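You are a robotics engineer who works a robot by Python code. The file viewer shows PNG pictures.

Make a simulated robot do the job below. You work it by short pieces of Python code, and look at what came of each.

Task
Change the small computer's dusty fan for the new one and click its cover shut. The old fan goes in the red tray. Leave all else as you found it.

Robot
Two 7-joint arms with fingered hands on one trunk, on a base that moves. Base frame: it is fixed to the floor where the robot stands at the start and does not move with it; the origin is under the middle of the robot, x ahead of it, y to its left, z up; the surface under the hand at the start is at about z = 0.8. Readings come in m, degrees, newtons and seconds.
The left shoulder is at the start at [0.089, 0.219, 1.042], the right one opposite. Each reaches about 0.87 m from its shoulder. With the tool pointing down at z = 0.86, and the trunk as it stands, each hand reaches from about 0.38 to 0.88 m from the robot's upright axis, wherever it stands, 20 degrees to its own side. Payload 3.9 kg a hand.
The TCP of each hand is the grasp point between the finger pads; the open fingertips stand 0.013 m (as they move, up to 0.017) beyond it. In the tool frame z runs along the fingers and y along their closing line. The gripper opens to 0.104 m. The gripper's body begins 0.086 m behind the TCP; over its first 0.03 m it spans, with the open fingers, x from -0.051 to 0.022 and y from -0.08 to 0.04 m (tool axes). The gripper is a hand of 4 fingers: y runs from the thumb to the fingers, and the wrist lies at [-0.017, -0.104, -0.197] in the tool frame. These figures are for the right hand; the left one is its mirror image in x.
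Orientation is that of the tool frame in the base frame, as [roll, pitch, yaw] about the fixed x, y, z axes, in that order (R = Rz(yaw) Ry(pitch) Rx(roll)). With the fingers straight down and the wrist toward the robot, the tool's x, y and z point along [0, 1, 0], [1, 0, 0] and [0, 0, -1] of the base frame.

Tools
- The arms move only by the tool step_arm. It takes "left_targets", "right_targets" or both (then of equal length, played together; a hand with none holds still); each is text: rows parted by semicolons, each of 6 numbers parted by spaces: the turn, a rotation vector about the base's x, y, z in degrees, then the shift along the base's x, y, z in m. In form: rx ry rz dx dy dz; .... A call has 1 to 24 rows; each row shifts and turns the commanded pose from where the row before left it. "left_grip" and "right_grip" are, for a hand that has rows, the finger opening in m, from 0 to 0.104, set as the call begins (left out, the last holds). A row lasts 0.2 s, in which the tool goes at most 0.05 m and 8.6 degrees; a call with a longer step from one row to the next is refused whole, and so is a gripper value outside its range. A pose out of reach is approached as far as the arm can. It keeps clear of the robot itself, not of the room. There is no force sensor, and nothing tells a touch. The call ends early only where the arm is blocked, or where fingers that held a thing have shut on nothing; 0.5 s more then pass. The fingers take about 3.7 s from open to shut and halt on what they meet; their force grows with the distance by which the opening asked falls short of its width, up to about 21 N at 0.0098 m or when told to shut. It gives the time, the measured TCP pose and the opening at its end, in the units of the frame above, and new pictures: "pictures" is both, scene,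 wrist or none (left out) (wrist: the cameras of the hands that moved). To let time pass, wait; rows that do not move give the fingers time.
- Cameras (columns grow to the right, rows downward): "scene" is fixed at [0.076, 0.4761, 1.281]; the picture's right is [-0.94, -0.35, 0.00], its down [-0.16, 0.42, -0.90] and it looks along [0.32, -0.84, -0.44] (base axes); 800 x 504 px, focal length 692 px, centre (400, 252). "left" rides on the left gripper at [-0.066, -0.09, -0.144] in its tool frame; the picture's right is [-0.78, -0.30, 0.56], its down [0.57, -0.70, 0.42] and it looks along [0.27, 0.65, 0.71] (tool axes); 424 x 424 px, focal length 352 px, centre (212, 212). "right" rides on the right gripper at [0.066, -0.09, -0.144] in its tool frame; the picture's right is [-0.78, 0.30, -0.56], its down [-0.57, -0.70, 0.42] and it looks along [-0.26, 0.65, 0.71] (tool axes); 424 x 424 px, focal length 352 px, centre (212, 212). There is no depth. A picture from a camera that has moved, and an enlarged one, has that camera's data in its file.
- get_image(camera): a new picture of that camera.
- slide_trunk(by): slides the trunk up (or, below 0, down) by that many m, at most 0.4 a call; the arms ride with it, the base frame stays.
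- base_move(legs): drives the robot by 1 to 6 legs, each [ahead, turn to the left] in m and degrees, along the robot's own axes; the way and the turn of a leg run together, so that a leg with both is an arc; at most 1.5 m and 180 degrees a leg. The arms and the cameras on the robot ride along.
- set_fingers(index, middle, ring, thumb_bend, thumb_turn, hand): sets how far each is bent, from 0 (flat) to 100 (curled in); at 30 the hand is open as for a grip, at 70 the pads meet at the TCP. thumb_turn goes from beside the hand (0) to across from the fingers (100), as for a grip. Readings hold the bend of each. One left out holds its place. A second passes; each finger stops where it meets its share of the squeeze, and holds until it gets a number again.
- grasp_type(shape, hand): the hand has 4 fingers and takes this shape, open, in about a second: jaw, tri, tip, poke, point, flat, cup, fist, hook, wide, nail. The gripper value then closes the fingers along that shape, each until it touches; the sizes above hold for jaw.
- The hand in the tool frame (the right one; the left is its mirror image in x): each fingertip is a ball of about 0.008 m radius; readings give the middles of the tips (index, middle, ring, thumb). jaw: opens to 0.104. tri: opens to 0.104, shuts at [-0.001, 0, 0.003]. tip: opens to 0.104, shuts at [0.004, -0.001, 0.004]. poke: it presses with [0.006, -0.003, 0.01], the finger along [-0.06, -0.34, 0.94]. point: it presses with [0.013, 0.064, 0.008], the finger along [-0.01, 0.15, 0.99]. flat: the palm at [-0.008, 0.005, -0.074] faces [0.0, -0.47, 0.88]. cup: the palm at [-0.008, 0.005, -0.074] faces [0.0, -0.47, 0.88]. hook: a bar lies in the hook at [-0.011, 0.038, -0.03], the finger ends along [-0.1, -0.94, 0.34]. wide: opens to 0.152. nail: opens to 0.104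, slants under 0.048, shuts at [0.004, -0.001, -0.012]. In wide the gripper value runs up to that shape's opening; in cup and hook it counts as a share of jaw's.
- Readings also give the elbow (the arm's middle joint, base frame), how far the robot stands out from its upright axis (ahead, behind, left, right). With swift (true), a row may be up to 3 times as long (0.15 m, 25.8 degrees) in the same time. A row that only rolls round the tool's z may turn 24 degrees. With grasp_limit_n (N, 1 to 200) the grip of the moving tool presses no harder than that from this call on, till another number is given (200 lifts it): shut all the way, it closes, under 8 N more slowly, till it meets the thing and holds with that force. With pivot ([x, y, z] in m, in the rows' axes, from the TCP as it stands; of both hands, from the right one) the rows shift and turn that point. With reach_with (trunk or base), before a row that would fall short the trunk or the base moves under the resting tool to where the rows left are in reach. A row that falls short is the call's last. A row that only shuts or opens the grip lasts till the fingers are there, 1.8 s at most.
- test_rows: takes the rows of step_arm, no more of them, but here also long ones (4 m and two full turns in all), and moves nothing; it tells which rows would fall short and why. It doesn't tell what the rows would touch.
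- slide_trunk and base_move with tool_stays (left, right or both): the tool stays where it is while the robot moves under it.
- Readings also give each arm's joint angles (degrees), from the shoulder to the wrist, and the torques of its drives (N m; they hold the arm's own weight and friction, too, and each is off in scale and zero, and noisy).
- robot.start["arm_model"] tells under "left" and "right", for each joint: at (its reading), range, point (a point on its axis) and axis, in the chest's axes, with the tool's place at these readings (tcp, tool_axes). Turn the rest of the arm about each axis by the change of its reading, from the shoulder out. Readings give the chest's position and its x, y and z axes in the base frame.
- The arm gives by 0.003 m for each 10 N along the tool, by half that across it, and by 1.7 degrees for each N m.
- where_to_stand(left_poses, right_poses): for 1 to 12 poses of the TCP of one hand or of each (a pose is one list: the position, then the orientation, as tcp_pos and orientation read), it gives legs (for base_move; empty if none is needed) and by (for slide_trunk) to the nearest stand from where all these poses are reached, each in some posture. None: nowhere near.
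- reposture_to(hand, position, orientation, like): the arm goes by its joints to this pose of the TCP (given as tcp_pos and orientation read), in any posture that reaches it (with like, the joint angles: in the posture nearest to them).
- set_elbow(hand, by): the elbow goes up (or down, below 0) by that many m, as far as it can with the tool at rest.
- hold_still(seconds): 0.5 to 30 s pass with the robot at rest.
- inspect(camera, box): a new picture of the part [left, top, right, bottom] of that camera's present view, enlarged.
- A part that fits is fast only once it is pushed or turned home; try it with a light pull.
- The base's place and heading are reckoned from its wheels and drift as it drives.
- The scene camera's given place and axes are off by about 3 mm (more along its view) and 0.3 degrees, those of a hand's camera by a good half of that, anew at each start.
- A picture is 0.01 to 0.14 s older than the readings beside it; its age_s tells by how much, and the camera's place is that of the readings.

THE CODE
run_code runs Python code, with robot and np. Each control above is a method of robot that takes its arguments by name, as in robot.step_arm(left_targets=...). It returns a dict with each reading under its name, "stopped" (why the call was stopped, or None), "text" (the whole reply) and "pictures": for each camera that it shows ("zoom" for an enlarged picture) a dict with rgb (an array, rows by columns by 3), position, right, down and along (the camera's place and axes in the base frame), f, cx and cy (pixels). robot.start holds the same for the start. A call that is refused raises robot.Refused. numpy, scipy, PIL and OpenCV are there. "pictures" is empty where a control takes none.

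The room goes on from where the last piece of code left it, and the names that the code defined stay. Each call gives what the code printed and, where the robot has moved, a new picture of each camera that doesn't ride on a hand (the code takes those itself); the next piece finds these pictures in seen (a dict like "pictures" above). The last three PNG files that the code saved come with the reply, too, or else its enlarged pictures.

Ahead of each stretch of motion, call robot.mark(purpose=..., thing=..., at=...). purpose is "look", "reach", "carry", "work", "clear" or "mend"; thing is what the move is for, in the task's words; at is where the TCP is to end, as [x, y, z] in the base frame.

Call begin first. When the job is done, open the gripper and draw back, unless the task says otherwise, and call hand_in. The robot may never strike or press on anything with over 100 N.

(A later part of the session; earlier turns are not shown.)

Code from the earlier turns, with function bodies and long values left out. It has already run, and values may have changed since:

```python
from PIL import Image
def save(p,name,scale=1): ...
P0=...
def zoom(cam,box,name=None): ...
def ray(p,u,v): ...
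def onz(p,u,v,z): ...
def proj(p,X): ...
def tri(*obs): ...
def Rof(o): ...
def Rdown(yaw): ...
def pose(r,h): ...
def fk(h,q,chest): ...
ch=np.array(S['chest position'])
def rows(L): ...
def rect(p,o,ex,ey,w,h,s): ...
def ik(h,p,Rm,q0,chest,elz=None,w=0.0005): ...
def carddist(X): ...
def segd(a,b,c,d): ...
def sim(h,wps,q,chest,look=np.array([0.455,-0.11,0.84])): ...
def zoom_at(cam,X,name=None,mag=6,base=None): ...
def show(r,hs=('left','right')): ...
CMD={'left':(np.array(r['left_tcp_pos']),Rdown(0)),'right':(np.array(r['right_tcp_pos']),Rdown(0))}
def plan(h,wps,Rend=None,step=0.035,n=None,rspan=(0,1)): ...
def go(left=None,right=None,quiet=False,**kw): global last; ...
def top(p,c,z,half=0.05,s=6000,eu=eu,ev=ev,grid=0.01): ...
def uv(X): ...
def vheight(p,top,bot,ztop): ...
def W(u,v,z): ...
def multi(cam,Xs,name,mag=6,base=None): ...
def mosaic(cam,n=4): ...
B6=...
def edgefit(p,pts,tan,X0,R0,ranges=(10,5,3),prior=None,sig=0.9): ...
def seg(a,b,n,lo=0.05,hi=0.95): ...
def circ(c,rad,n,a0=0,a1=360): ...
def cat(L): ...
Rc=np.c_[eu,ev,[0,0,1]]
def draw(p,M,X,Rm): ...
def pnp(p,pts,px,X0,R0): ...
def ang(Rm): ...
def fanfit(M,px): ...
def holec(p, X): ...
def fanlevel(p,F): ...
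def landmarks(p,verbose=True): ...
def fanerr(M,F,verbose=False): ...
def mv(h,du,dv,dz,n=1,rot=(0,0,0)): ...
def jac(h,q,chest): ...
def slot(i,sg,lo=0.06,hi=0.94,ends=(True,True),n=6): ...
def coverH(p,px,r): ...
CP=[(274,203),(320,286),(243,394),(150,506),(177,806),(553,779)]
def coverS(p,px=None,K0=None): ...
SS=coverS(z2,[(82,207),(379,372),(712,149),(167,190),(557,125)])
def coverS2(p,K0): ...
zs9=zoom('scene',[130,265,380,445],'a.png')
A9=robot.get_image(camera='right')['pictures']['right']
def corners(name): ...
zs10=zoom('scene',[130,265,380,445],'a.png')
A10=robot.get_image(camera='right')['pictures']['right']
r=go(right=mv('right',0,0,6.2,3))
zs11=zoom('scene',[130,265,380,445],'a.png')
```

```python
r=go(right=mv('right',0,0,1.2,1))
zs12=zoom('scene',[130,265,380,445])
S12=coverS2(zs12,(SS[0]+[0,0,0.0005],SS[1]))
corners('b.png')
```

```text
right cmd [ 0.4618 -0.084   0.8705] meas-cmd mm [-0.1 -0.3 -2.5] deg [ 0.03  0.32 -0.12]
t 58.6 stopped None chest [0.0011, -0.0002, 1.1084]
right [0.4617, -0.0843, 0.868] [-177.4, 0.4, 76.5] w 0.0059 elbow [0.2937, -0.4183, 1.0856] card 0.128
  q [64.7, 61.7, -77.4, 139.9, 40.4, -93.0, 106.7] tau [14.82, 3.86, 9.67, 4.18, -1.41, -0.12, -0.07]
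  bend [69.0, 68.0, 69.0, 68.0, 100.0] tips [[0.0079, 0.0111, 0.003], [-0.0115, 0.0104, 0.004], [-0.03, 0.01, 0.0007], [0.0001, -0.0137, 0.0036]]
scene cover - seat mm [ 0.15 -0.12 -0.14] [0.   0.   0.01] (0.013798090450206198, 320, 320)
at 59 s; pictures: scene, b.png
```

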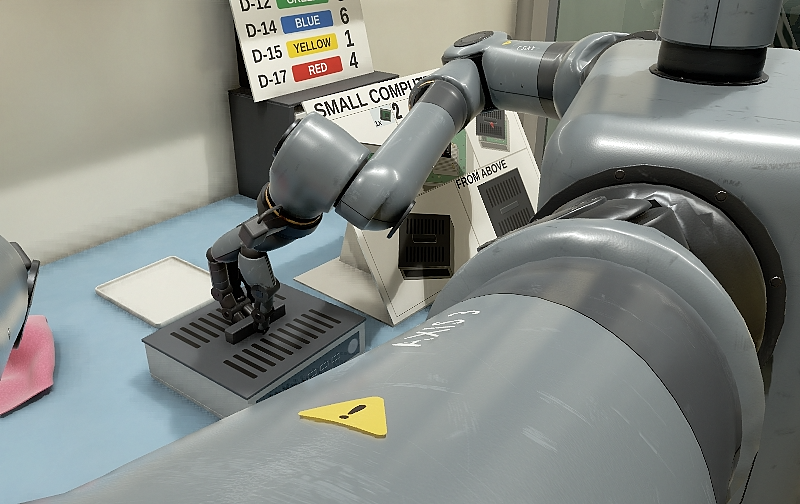

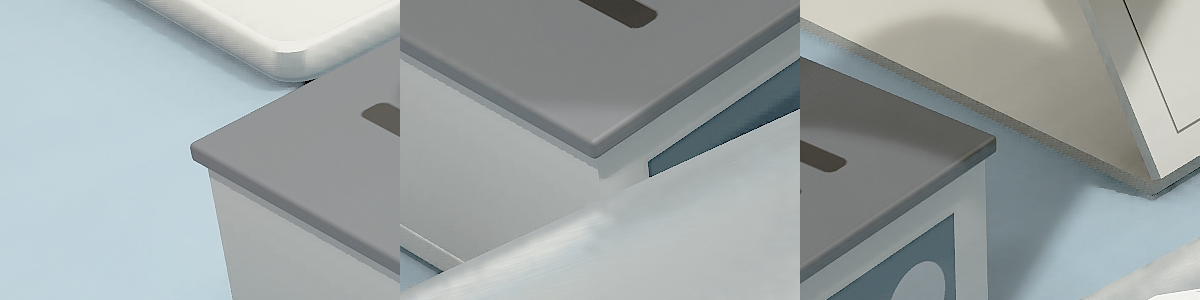

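```python
p0=CMD['right'][0];pe=p0+[0.01,-0.01,0.14]
robot.mark(purpose='clear',thing='cover',at=[float(x) for x in pe])
r=go(right=[[0]*6],right_grip=0.04,quiet=True);print(r['right_gripper_width'])
if r['right_gripper_width']>0.03:
    r=go(right=plan('right',[p0+[0,0,0.04],pe],n=7),right_grip=0.09)
zs13=zoom('scene',[130,265,380,445],'a.png')
S13=coverS2(zs13,(SS[0]+[0,0,0.0005],SS[1]))
save(robot.get_image(camera='right')['pictures']['right'],'r.png',2)
Bf=robot.get_image(camera='left')['pictures']['left'];save(Bf,'l.png',2)
print('red tray corner now',onz(Bf,670/2,414/2,0.825),'before',onz(B6,660/2,374/2,0.825))
```

```text
right cmd [ 0.4618 -0.084   0.8705] meas-cmd mm [-1.8  1.9  0.3] deg [-0.04  0.03 -0.12]
0.0398
right cmd [ 0.4718 -0.094   1.0105] meas-cmd mm [-0.8  0.3  0.6] deg [-0.01  0.12 -0.12]
t 61.9 stopped None chest [0.0001, 0.0002, 1.1106]
right [0.471, -0.0937, 1.0111] [-177.6, 0.4, 76.5] w 0.091 elbow [0.2919, -0.4263, 1.155] card 0.161
  q [76.5, 67.4, -58.4, 140.5, 67.0, -100.2, 99.3] tau [13.81, 4.07, 8.0, -1.35, -1.39, -0.19, -0.1]
  bend [35.0, 36.0, 35.0, 34.0, 98.0] tips [[0.0115, 0.0531, 0.0041], [-0.0109, 0.0537, 0.0036], [-0.0337, 0.0532, 0.0001], [0.0003, -0.0535, 0.0028]]
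scene cover - seat mm [ 0.15 -0.14 -0.15] [ 0.    0.01 -0.01] (0.010956628771457165, 320, 320)
red tray corner now [0.5614 0.1908 0.825 ] before [0.5602 0.1926 0.825 ]
at 62 s; pictures: scene, a.png, r.png, l.png
```

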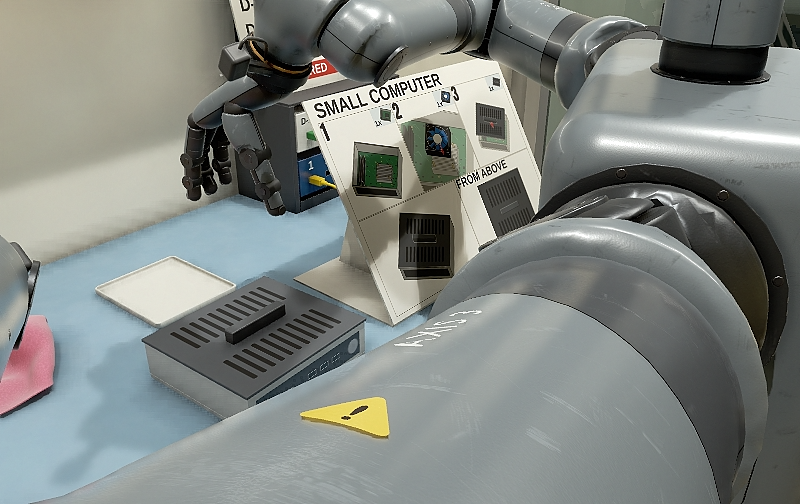

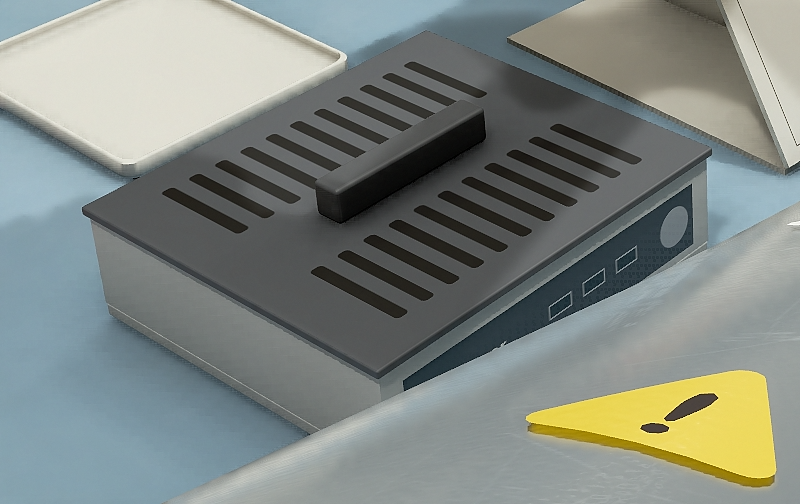

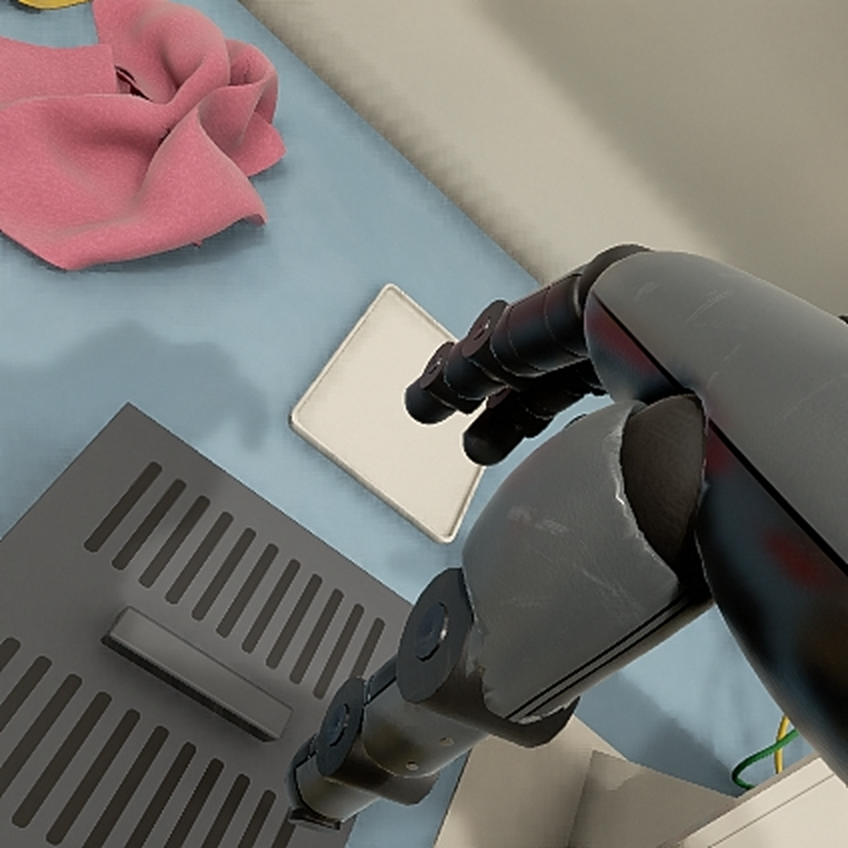

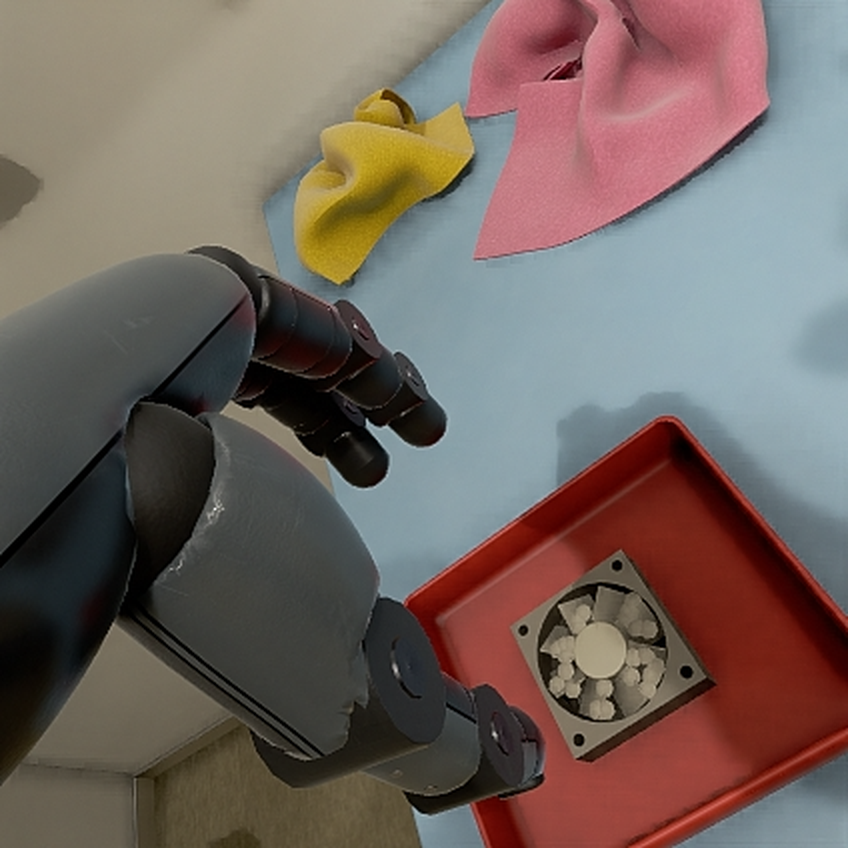

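Request:
hand_in()

```text
Handed in.
```

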